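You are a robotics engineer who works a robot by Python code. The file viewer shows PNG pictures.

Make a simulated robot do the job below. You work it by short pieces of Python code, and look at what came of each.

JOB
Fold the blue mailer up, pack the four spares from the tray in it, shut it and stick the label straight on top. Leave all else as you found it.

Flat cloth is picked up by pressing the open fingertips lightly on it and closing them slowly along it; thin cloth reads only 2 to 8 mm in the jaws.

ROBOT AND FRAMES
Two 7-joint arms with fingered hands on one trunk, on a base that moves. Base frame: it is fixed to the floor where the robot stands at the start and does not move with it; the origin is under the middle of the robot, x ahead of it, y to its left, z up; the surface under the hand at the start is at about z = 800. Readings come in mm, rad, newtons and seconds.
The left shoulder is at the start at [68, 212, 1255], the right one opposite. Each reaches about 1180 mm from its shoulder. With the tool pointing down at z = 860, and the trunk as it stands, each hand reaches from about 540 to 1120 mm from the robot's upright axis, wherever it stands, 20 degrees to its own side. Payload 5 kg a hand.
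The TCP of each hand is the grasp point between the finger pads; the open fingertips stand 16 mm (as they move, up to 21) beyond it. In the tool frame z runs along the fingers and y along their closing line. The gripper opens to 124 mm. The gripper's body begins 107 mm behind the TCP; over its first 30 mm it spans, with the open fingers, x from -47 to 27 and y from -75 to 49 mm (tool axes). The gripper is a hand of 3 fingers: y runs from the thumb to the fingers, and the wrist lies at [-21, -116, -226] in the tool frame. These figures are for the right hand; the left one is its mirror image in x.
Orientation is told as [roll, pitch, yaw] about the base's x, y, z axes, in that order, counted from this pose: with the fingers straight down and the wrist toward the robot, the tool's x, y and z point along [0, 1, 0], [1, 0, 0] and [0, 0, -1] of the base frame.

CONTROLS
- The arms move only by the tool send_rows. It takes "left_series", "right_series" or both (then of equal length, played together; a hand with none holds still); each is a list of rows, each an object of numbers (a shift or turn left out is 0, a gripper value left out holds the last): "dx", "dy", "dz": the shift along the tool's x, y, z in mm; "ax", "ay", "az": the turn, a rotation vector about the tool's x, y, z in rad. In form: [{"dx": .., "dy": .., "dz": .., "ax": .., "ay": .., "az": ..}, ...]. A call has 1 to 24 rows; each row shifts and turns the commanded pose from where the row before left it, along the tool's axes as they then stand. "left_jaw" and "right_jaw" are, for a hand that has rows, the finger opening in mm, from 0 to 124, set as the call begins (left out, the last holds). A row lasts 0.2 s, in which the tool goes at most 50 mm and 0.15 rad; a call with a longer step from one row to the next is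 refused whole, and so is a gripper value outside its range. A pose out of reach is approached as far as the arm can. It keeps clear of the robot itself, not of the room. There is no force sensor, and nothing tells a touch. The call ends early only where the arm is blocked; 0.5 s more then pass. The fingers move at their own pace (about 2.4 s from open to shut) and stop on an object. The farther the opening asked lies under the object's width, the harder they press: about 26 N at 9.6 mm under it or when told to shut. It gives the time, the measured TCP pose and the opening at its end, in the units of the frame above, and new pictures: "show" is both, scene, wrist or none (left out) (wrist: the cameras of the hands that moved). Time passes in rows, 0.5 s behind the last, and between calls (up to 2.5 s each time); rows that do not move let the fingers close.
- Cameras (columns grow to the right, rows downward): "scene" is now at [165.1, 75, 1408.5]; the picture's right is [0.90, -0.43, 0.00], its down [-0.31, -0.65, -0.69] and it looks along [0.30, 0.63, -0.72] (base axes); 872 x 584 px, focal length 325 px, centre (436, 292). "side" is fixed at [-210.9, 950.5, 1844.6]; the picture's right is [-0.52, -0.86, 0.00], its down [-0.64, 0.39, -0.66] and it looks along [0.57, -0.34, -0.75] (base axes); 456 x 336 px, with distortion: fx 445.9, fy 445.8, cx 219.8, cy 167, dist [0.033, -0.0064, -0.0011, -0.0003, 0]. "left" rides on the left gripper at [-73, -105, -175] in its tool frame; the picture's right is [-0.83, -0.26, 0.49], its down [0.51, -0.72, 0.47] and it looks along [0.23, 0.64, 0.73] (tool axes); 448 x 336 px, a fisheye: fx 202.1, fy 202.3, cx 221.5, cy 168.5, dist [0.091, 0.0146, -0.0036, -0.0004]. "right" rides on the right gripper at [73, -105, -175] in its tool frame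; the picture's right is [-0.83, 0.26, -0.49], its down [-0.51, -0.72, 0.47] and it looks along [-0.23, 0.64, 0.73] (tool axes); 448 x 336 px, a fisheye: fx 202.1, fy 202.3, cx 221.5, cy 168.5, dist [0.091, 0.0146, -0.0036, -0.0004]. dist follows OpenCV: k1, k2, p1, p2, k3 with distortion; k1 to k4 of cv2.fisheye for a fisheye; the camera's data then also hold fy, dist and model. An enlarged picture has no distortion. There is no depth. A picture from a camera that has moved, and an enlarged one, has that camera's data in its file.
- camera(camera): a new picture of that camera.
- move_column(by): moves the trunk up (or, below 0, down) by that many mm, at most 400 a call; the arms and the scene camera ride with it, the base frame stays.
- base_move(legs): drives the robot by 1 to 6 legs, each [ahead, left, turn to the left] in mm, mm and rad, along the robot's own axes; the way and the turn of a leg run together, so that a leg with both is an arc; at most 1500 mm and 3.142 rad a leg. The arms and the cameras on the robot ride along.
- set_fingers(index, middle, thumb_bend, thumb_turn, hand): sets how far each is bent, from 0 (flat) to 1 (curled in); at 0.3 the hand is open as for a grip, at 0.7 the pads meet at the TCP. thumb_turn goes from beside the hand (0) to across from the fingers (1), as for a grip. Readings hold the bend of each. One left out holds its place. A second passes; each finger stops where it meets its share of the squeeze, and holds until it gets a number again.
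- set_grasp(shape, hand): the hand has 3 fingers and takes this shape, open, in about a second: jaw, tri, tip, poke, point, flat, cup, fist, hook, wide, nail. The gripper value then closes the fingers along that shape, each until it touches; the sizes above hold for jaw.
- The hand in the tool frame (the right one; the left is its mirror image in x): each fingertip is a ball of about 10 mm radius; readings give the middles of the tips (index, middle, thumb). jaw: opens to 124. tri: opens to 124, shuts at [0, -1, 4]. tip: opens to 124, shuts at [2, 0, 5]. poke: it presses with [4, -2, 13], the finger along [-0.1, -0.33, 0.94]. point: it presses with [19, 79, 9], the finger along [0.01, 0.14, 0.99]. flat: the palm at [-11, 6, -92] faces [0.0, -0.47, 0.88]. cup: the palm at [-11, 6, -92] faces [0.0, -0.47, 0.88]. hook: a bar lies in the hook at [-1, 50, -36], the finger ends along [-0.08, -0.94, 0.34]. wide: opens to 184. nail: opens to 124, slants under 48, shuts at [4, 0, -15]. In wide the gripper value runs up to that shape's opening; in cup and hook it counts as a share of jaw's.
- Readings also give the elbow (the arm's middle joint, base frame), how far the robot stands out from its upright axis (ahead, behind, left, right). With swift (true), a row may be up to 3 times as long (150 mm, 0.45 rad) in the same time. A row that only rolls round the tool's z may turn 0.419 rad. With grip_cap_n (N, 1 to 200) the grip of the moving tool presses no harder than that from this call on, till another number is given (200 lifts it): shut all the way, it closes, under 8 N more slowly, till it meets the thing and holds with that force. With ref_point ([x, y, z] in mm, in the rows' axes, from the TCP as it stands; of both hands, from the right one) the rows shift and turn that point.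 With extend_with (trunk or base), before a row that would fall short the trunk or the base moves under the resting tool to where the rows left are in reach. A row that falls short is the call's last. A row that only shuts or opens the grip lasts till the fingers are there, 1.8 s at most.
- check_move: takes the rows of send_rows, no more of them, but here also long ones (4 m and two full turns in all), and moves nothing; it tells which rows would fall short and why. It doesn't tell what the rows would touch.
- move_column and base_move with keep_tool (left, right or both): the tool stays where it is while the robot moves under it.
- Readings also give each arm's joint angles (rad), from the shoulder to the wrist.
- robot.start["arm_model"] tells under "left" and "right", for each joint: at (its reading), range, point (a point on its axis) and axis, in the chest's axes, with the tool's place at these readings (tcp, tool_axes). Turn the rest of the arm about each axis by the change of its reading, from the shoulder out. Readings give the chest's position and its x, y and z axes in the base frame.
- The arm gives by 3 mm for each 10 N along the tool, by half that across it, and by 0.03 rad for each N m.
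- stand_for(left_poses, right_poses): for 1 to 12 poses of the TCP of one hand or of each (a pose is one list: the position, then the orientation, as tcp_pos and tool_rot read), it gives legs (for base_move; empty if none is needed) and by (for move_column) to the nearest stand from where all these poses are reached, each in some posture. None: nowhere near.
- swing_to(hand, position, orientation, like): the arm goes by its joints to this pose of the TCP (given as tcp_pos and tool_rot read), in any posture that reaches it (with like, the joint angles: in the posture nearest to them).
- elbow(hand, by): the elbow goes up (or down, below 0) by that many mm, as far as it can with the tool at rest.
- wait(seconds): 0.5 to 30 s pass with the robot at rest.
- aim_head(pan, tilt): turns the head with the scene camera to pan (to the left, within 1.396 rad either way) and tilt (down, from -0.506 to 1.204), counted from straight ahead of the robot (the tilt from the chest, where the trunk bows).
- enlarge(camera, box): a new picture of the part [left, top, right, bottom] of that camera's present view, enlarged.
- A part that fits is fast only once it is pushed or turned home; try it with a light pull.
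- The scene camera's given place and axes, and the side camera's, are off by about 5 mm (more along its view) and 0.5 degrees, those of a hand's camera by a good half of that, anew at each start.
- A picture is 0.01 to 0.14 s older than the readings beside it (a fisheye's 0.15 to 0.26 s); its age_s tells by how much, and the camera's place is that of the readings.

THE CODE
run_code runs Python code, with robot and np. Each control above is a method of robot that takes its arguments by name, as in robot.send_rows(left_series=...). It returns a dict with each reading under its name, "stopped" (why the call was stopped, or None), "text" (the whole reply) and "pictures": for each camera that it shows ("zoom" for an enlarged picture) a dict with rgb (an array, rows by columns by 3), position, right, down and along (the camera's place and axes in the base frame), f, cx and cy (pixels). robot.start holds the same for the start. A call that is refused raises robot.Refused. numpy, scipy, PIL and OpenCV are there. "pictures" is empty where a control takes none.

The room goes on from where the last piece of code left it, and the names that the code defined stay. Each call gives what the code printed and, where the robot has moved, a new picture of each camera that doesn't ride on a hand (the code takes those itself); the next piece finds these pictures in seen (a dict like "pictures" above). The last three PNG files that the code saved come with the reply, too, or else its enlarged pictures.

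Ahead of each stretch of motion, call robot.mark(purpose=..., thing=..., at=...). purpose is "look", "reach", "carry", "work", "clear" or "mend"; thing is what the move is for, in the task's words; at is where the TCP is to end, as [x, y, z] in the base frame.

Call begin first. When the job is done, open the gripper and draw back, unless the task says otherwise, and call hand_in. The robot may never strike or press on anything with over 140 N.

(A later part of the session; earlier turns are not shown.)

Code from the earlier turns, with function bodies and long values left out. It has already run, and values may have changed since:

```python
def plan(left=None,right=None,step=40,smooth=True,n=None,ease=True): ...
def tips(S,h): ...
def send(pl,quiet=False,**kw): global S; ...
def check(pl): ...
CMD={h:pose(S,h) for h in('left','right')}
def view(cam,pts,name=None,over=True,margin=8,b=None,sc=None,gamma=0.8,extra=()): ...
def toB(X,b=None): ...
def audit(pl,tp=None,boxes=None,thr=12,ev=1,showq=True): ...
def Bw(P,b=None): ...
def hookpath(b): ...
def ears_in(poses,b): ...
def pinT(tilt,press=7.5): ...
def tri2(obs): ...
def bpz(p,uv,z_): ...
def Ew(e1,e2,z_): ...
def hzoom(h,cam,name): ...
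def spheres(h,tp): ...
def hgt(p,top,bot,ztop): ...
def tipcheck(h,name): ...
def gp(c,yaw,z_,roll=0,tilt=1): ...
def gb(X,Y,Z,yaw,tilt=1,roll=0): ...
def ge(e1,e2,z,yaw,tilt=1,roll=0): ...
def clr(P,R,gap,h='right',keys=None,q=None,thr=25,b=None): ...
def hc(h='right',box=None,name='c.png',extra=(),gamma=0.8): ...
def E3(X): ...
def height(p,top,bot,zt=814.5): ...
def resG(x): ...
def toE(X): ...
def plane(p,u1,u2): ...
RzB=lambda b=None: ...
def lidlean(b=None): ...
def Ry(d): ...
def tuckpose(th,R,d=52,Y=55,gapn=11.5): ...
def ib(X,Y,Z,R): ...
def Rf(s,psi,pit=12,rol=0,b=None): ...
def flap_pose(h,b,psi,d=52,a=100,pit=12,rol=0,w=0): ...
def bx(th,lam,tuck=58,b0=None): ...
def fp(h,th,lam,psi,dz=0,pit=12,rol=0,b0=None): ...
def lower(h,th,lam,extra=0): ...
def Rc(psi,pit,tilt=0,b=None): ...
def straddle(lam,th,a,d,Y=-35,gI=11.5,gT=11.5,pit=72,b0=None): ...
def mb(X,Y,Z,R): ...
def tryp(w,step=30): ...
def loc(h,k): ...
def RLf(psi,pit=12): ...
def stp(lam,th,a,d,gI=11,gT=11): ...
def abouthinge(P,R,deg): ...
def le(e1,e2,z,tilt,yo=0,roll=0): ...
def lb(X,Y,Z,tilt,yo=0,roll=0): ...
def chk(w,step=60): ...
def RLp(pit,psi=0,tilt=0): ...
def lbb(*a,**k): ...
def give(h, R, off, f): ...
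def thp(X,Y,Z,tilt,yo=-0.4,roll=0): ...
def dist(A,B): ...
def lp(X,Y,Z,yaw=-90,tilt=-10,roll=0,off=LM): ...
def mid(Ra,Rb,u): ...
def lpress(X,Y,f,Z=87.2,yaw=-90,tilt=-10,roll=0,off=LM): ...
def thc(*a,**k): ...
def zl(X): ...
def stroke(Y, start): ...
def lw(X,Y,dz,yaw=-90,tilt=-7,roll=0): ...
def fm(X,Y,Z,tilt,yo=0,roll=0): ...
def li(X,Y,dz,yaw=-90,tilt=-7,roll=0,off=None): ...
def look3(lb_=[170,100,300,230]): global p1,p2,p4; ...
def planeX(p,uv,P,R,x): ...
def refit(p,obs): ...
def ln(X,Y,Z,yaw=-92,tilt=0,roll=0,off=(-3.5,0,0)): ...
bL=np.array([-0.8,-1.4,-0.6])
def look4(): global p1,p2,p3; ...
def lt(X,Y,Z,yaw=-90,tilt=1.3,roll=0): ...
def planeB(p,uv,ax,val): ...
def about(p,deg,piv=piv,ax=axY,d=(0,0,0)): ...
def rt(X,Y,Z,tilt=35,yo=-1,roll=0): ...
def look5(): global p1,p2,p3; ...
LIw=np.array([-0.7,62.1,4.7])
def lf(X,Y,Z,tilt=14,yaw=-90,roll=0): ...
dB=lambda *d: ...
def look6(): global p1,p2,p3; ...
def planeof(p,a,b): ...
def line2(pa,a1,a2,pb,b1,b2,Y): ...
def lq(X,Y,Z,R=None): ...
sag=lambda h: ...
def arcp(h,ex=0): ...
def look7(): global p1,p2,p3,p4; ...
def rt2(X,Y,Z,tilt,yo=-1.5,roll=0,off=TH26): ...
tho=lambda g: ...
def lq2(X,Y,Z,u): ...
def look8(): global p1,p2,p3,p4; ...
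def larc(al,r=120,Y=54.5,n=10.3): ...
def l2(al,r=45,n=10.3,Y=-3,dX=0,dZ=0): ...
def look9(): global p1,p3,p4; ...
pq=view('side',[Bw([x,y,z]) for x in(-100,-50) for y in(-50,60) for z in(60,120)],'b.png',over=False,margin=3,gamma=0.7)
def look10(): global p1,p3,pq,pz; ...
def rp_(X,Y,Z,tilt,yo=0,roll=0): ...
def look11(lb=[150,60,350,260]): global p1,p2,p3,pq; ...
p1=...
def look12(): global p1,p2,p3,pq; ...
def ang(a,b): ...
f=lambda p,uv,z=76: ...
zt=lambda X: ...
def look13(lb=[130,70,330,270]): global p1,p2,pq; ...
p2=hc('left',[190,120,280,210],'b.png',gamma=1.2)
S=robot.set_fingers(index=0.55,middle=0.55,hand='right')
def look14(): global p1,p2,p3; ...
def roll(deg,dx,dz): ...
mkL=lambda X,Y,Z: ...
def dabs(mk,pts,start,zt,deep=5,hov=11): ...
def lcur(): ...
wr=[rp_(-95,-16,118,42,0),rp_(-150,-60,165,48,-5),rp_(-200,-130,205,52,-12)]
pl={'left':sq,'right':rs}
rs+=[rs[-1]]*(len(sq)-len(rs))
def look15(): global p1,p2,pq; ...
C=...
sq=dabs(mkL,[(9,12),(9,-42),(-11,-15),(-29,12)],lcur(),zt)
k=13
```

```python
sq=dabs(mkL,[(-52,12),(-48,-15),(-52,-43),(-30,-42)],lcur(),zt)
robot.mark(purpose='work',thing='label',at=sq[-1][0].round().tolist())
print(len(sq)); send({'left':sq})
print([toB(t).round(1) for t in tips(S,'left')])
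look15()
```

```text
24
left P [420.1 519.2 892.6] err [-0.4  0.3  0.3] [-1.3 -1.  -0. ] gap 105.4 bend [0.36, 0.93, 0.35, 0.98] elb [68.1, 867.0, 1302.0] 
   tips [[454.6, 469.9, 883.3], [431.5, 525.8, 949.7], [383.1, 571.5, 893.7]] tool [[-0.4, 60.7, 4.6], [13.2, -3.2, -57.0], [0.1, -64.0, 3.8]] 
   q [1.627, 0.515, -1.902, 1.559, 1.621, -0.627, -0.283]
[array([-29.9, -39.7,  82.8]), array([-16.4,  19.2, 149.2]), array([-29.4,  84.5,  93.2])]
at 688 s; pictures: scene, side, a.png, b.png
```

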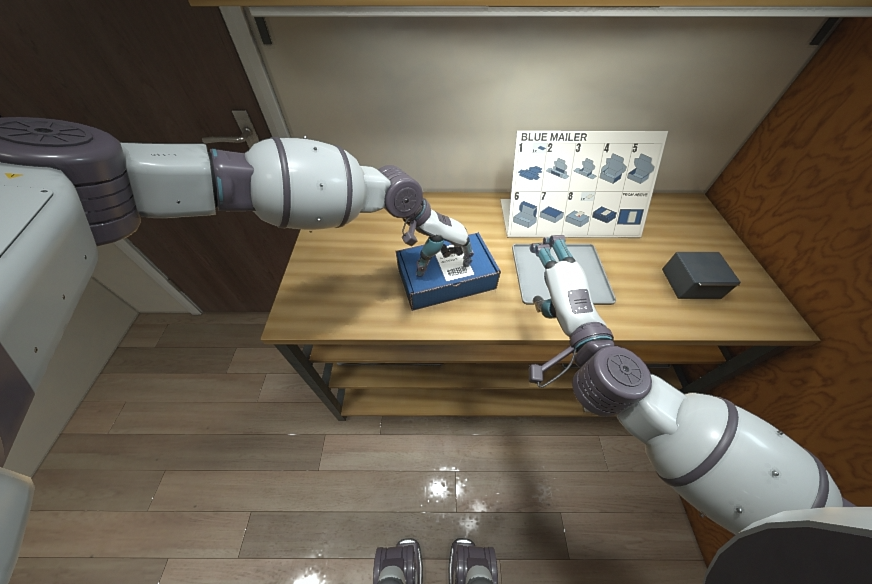

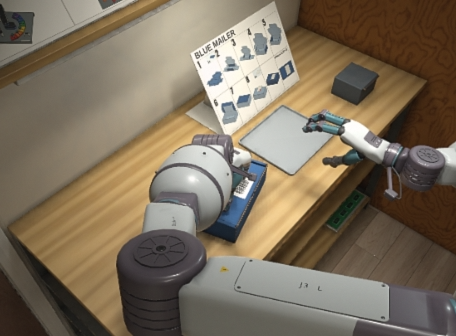

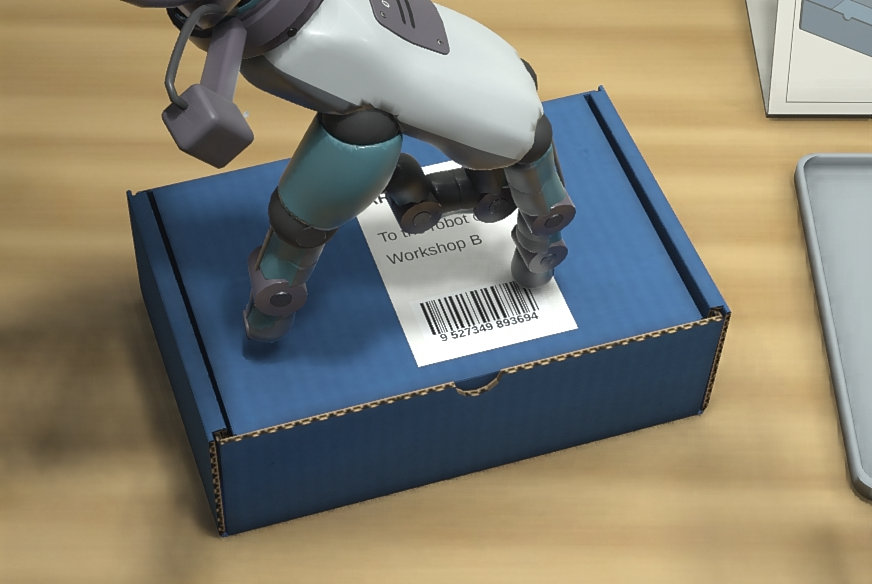

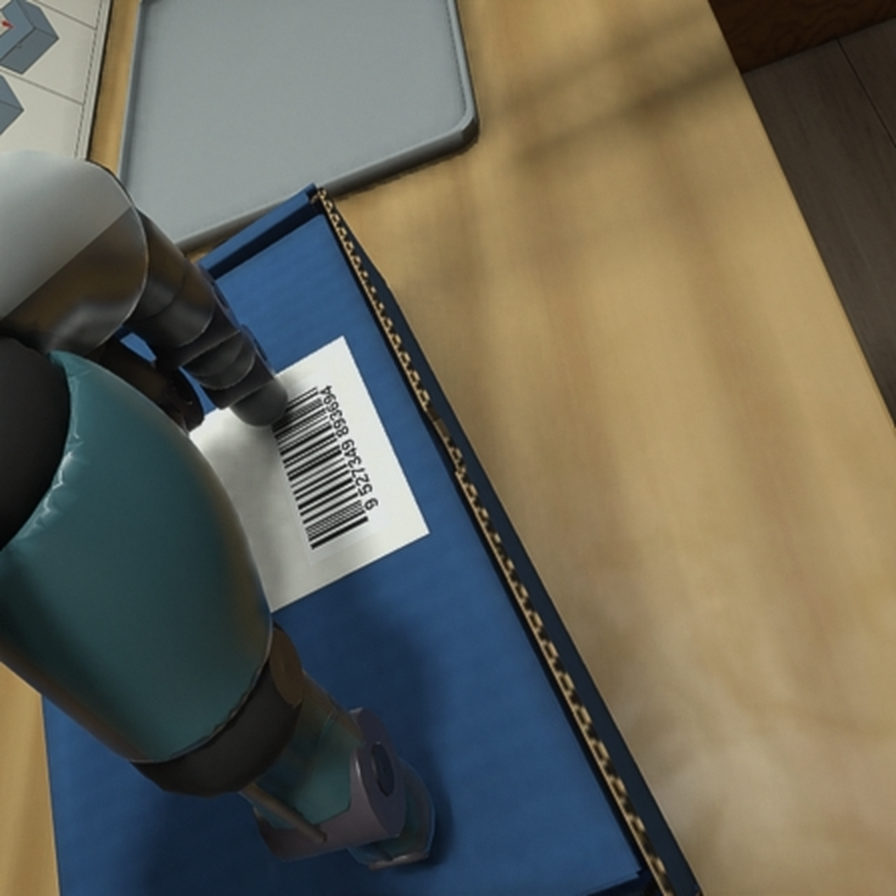

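```python
c=lcur()
w=[mkL(c[0],c[1],100),lf(c[0]-8,c[1]+25,150,-2),lf(-70,110,215,8),lf(-105,200,240,14)]
sq=[mkL(c[0],c[1],88)]
sv=CMD['left']; CMD['left']=sq[0]; sq+=plan(left=w,step=36)['left']; CMD['left']=sv
pl={'left':sq}; check(pl); audit(pl,thr=-100)
robot.mark(purpose='clear',thing='blue mailer',at=sq[-1][0].round().tolist())
send(pl)
p1=view('scene',[Bw([x,y,z]) for x in(-90,100) for y in(-135,135) for z in(0,90)],'a.png',over=False,margin=3,gamma=0.8)
pq=view('side',[Bw([x,y,z]) for x in(-90,100) for y in(-135,135) for z in(0,90)],'b.png',over=False,margin=3,gamma=0.8)
p2=hc('left',None,'c.png',gamma=0.8)
```

```text
10 rows: every row is in reach
left fingertips at the last pose, as now bent (base frame): [[255.0, 625.0, 1039.0], [220.0, 696.0, 1083.0], [184.0, 724.0, 1009.0]]
left q end [ 1.62  1.25 -1.75  2.09  1.97 -0.56 -0.77] min margin 0.42 j 4 elb [-240. 1019. 1333.]
left P [ 219.7  673.5 1029.4] err [-0.6 -0.1 -1.2] [ 0.3 -0.2  0.3] gap 105.7 bend [0.36, 0.93, 0.35, 0.98] elb [-240.1, 1019.2, 1331.4] 
   tips [[255.2, 624.2, 1039.1], [220.3, 694.7, 1084.0], [184.1, 723.3, 1010.3]] tool [[0.1, 61.3, 5.2], [13.2, -3.2, -57.0], [0.1, -64.0, 3.8]] 
   q [1.593, 1.251, -1.723, 2.098, 1.943, -0.56, -0.754]
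at 691 s; pictures: scene, side, a.png, b.png, c.png
```

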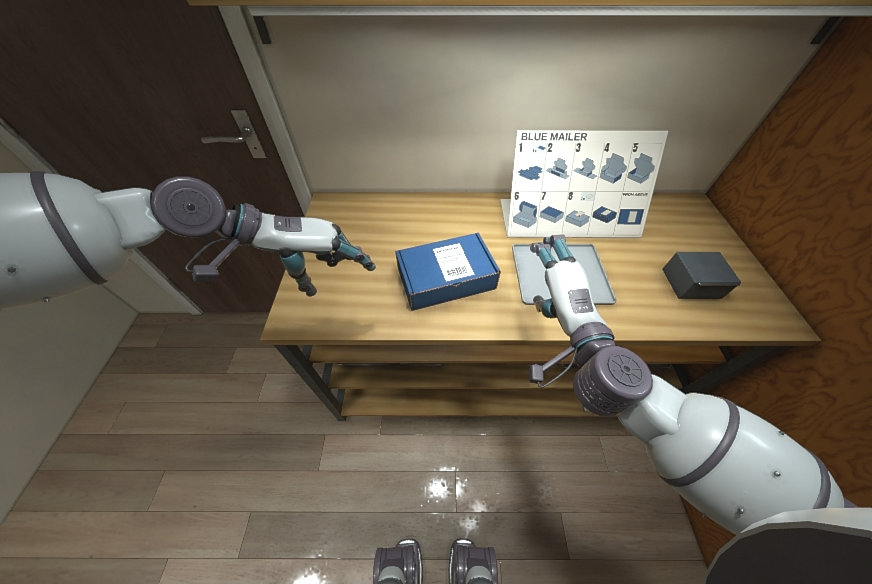

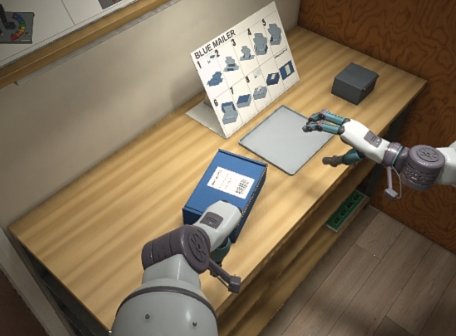

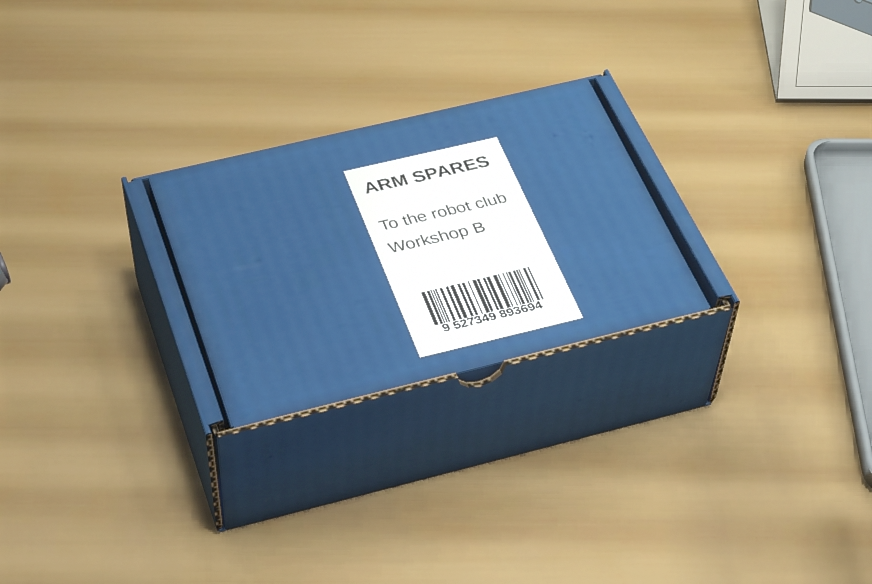

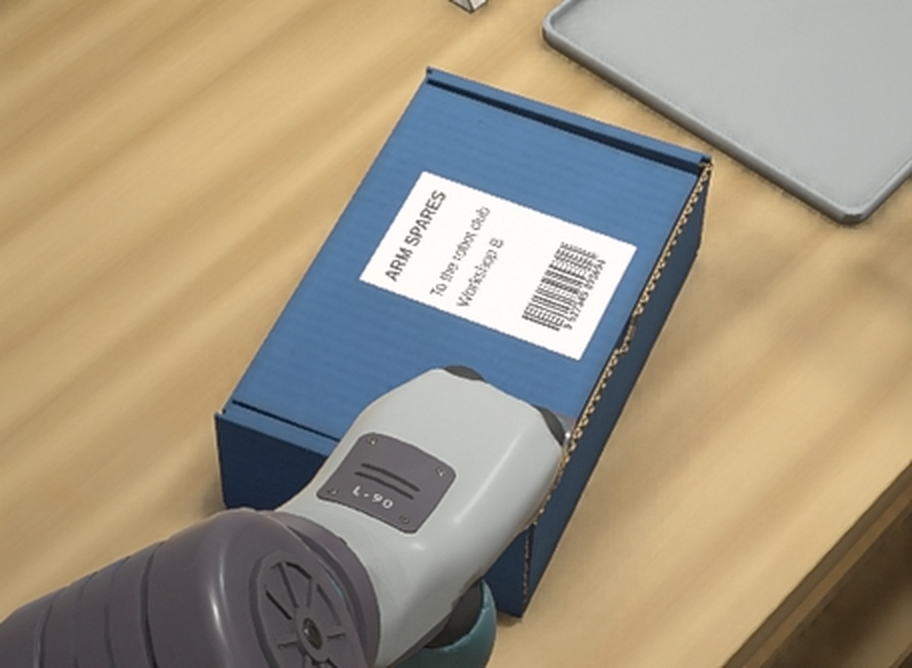

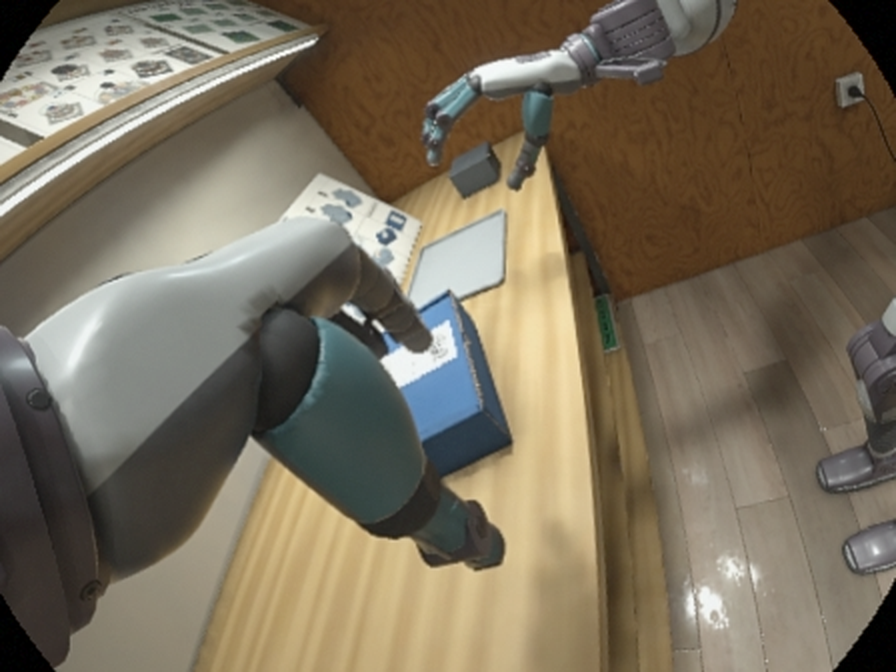

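```python
refit(p1,{'BLs':(122,178),'BRs':(608,70),'FRs':(739,301),'FLb':(221,531),'FLs':(205,433),'FRb':(711,404)})
C={}
for k,obs in {'fL':[(p1,(343,171)),(pq,(360,279))],'fR':[(p1,(497,137)),(pq,(423,171))],'nL':[(p1,(419,357)),(pq,(579,359))],'nR':[(p1,(583,318)),(pq,(636,245))],'hingeR':[(p1,(589,80)),(pq,(426,86))],'lidFR':[(p1,(711,308)),(pq,(697,176))],'hingeL':[(p1,(149,179)),(pq,(232,401))]}.items():
    X,r=tri2(obs); C[k]=toB(X); print(k,C[k].round(1),round(r,1))
print('label sides',ang(C['nL'],C['fL']).round(1),ang(C['nR'],C['fR']).round(1),'ends',(ang(C['fR'],C['fL'])-90).round(1),(ang(C['nR'],C['nL'])-90).round(1),'hinge',(ang(C['hingeR'],C['hingeL'])-90).round(1))
from PIL import Image
Image.fromarray(robot.enlarge(camera='scene',box=[500,122,680,243])['pictures']['zoom']['rgb']).save('a.png')
print(list(robot.start['pictures'].keys()))
s0=robot.start['pictures']['side']['rgb']; s1=robot.camera(camera='side')['pictures']['side']['rgb']
Image.fromarray(np.hstack([s0,s1])).resize((1368,504),Image.LANCZOS).save('b.png')
```

```text
BOX [455.7 520.1] 35.6 res 1.4
fL [53.4 23.3 78.3] 0.1
fR [ 54.  -54.   76.8] 0.2
nL [-60.6  24.1  75.1] 0.3
nR [-60.6 -53.1  74. ] 0.6
hingeR [  77.  -110.1   76.2] 0.6
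lidFR [ -72.1 -109.8   72.6] 0.0
hingeL [ 79.  111.1  74.9] 0.3
label sides -0.4 -0.5 ends 0.5 0.0 hinge -0.5
['scene', 'right', 'left', 'side']
at 691 s; pictures: a.png, b.png
```

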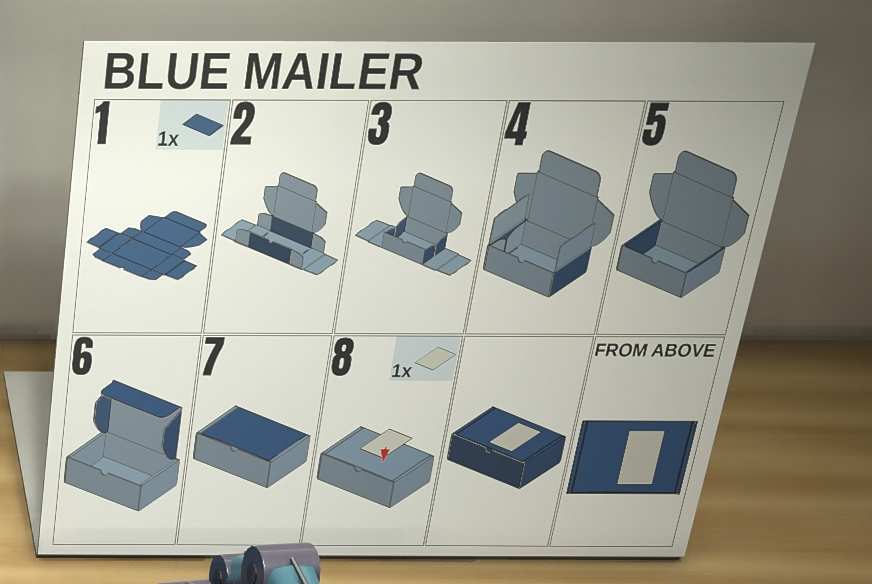

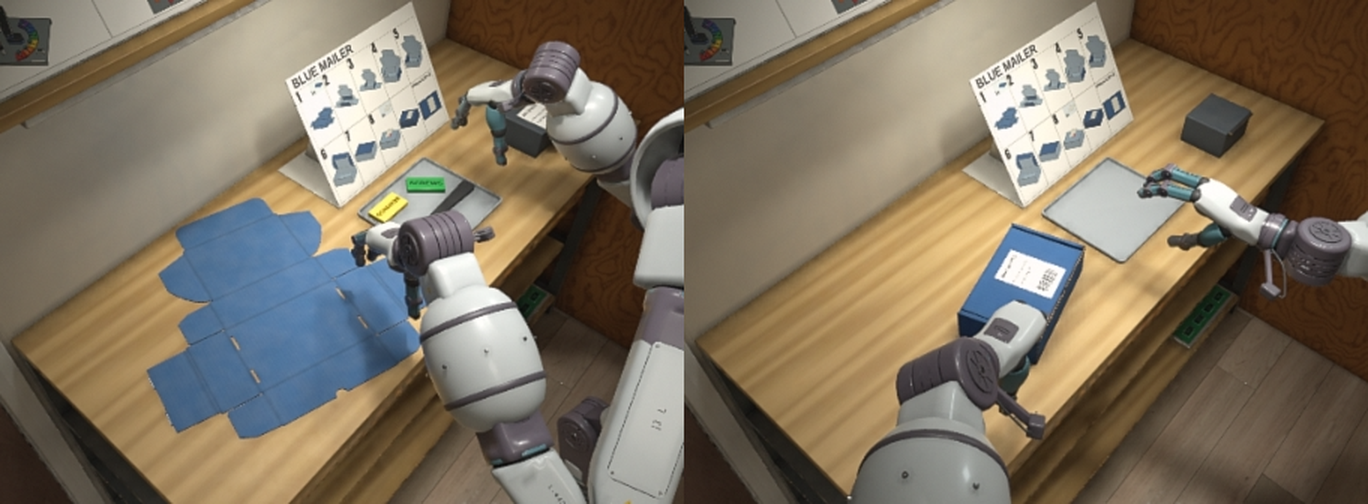

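Request:
hand_in()

```text
Handed in.
```

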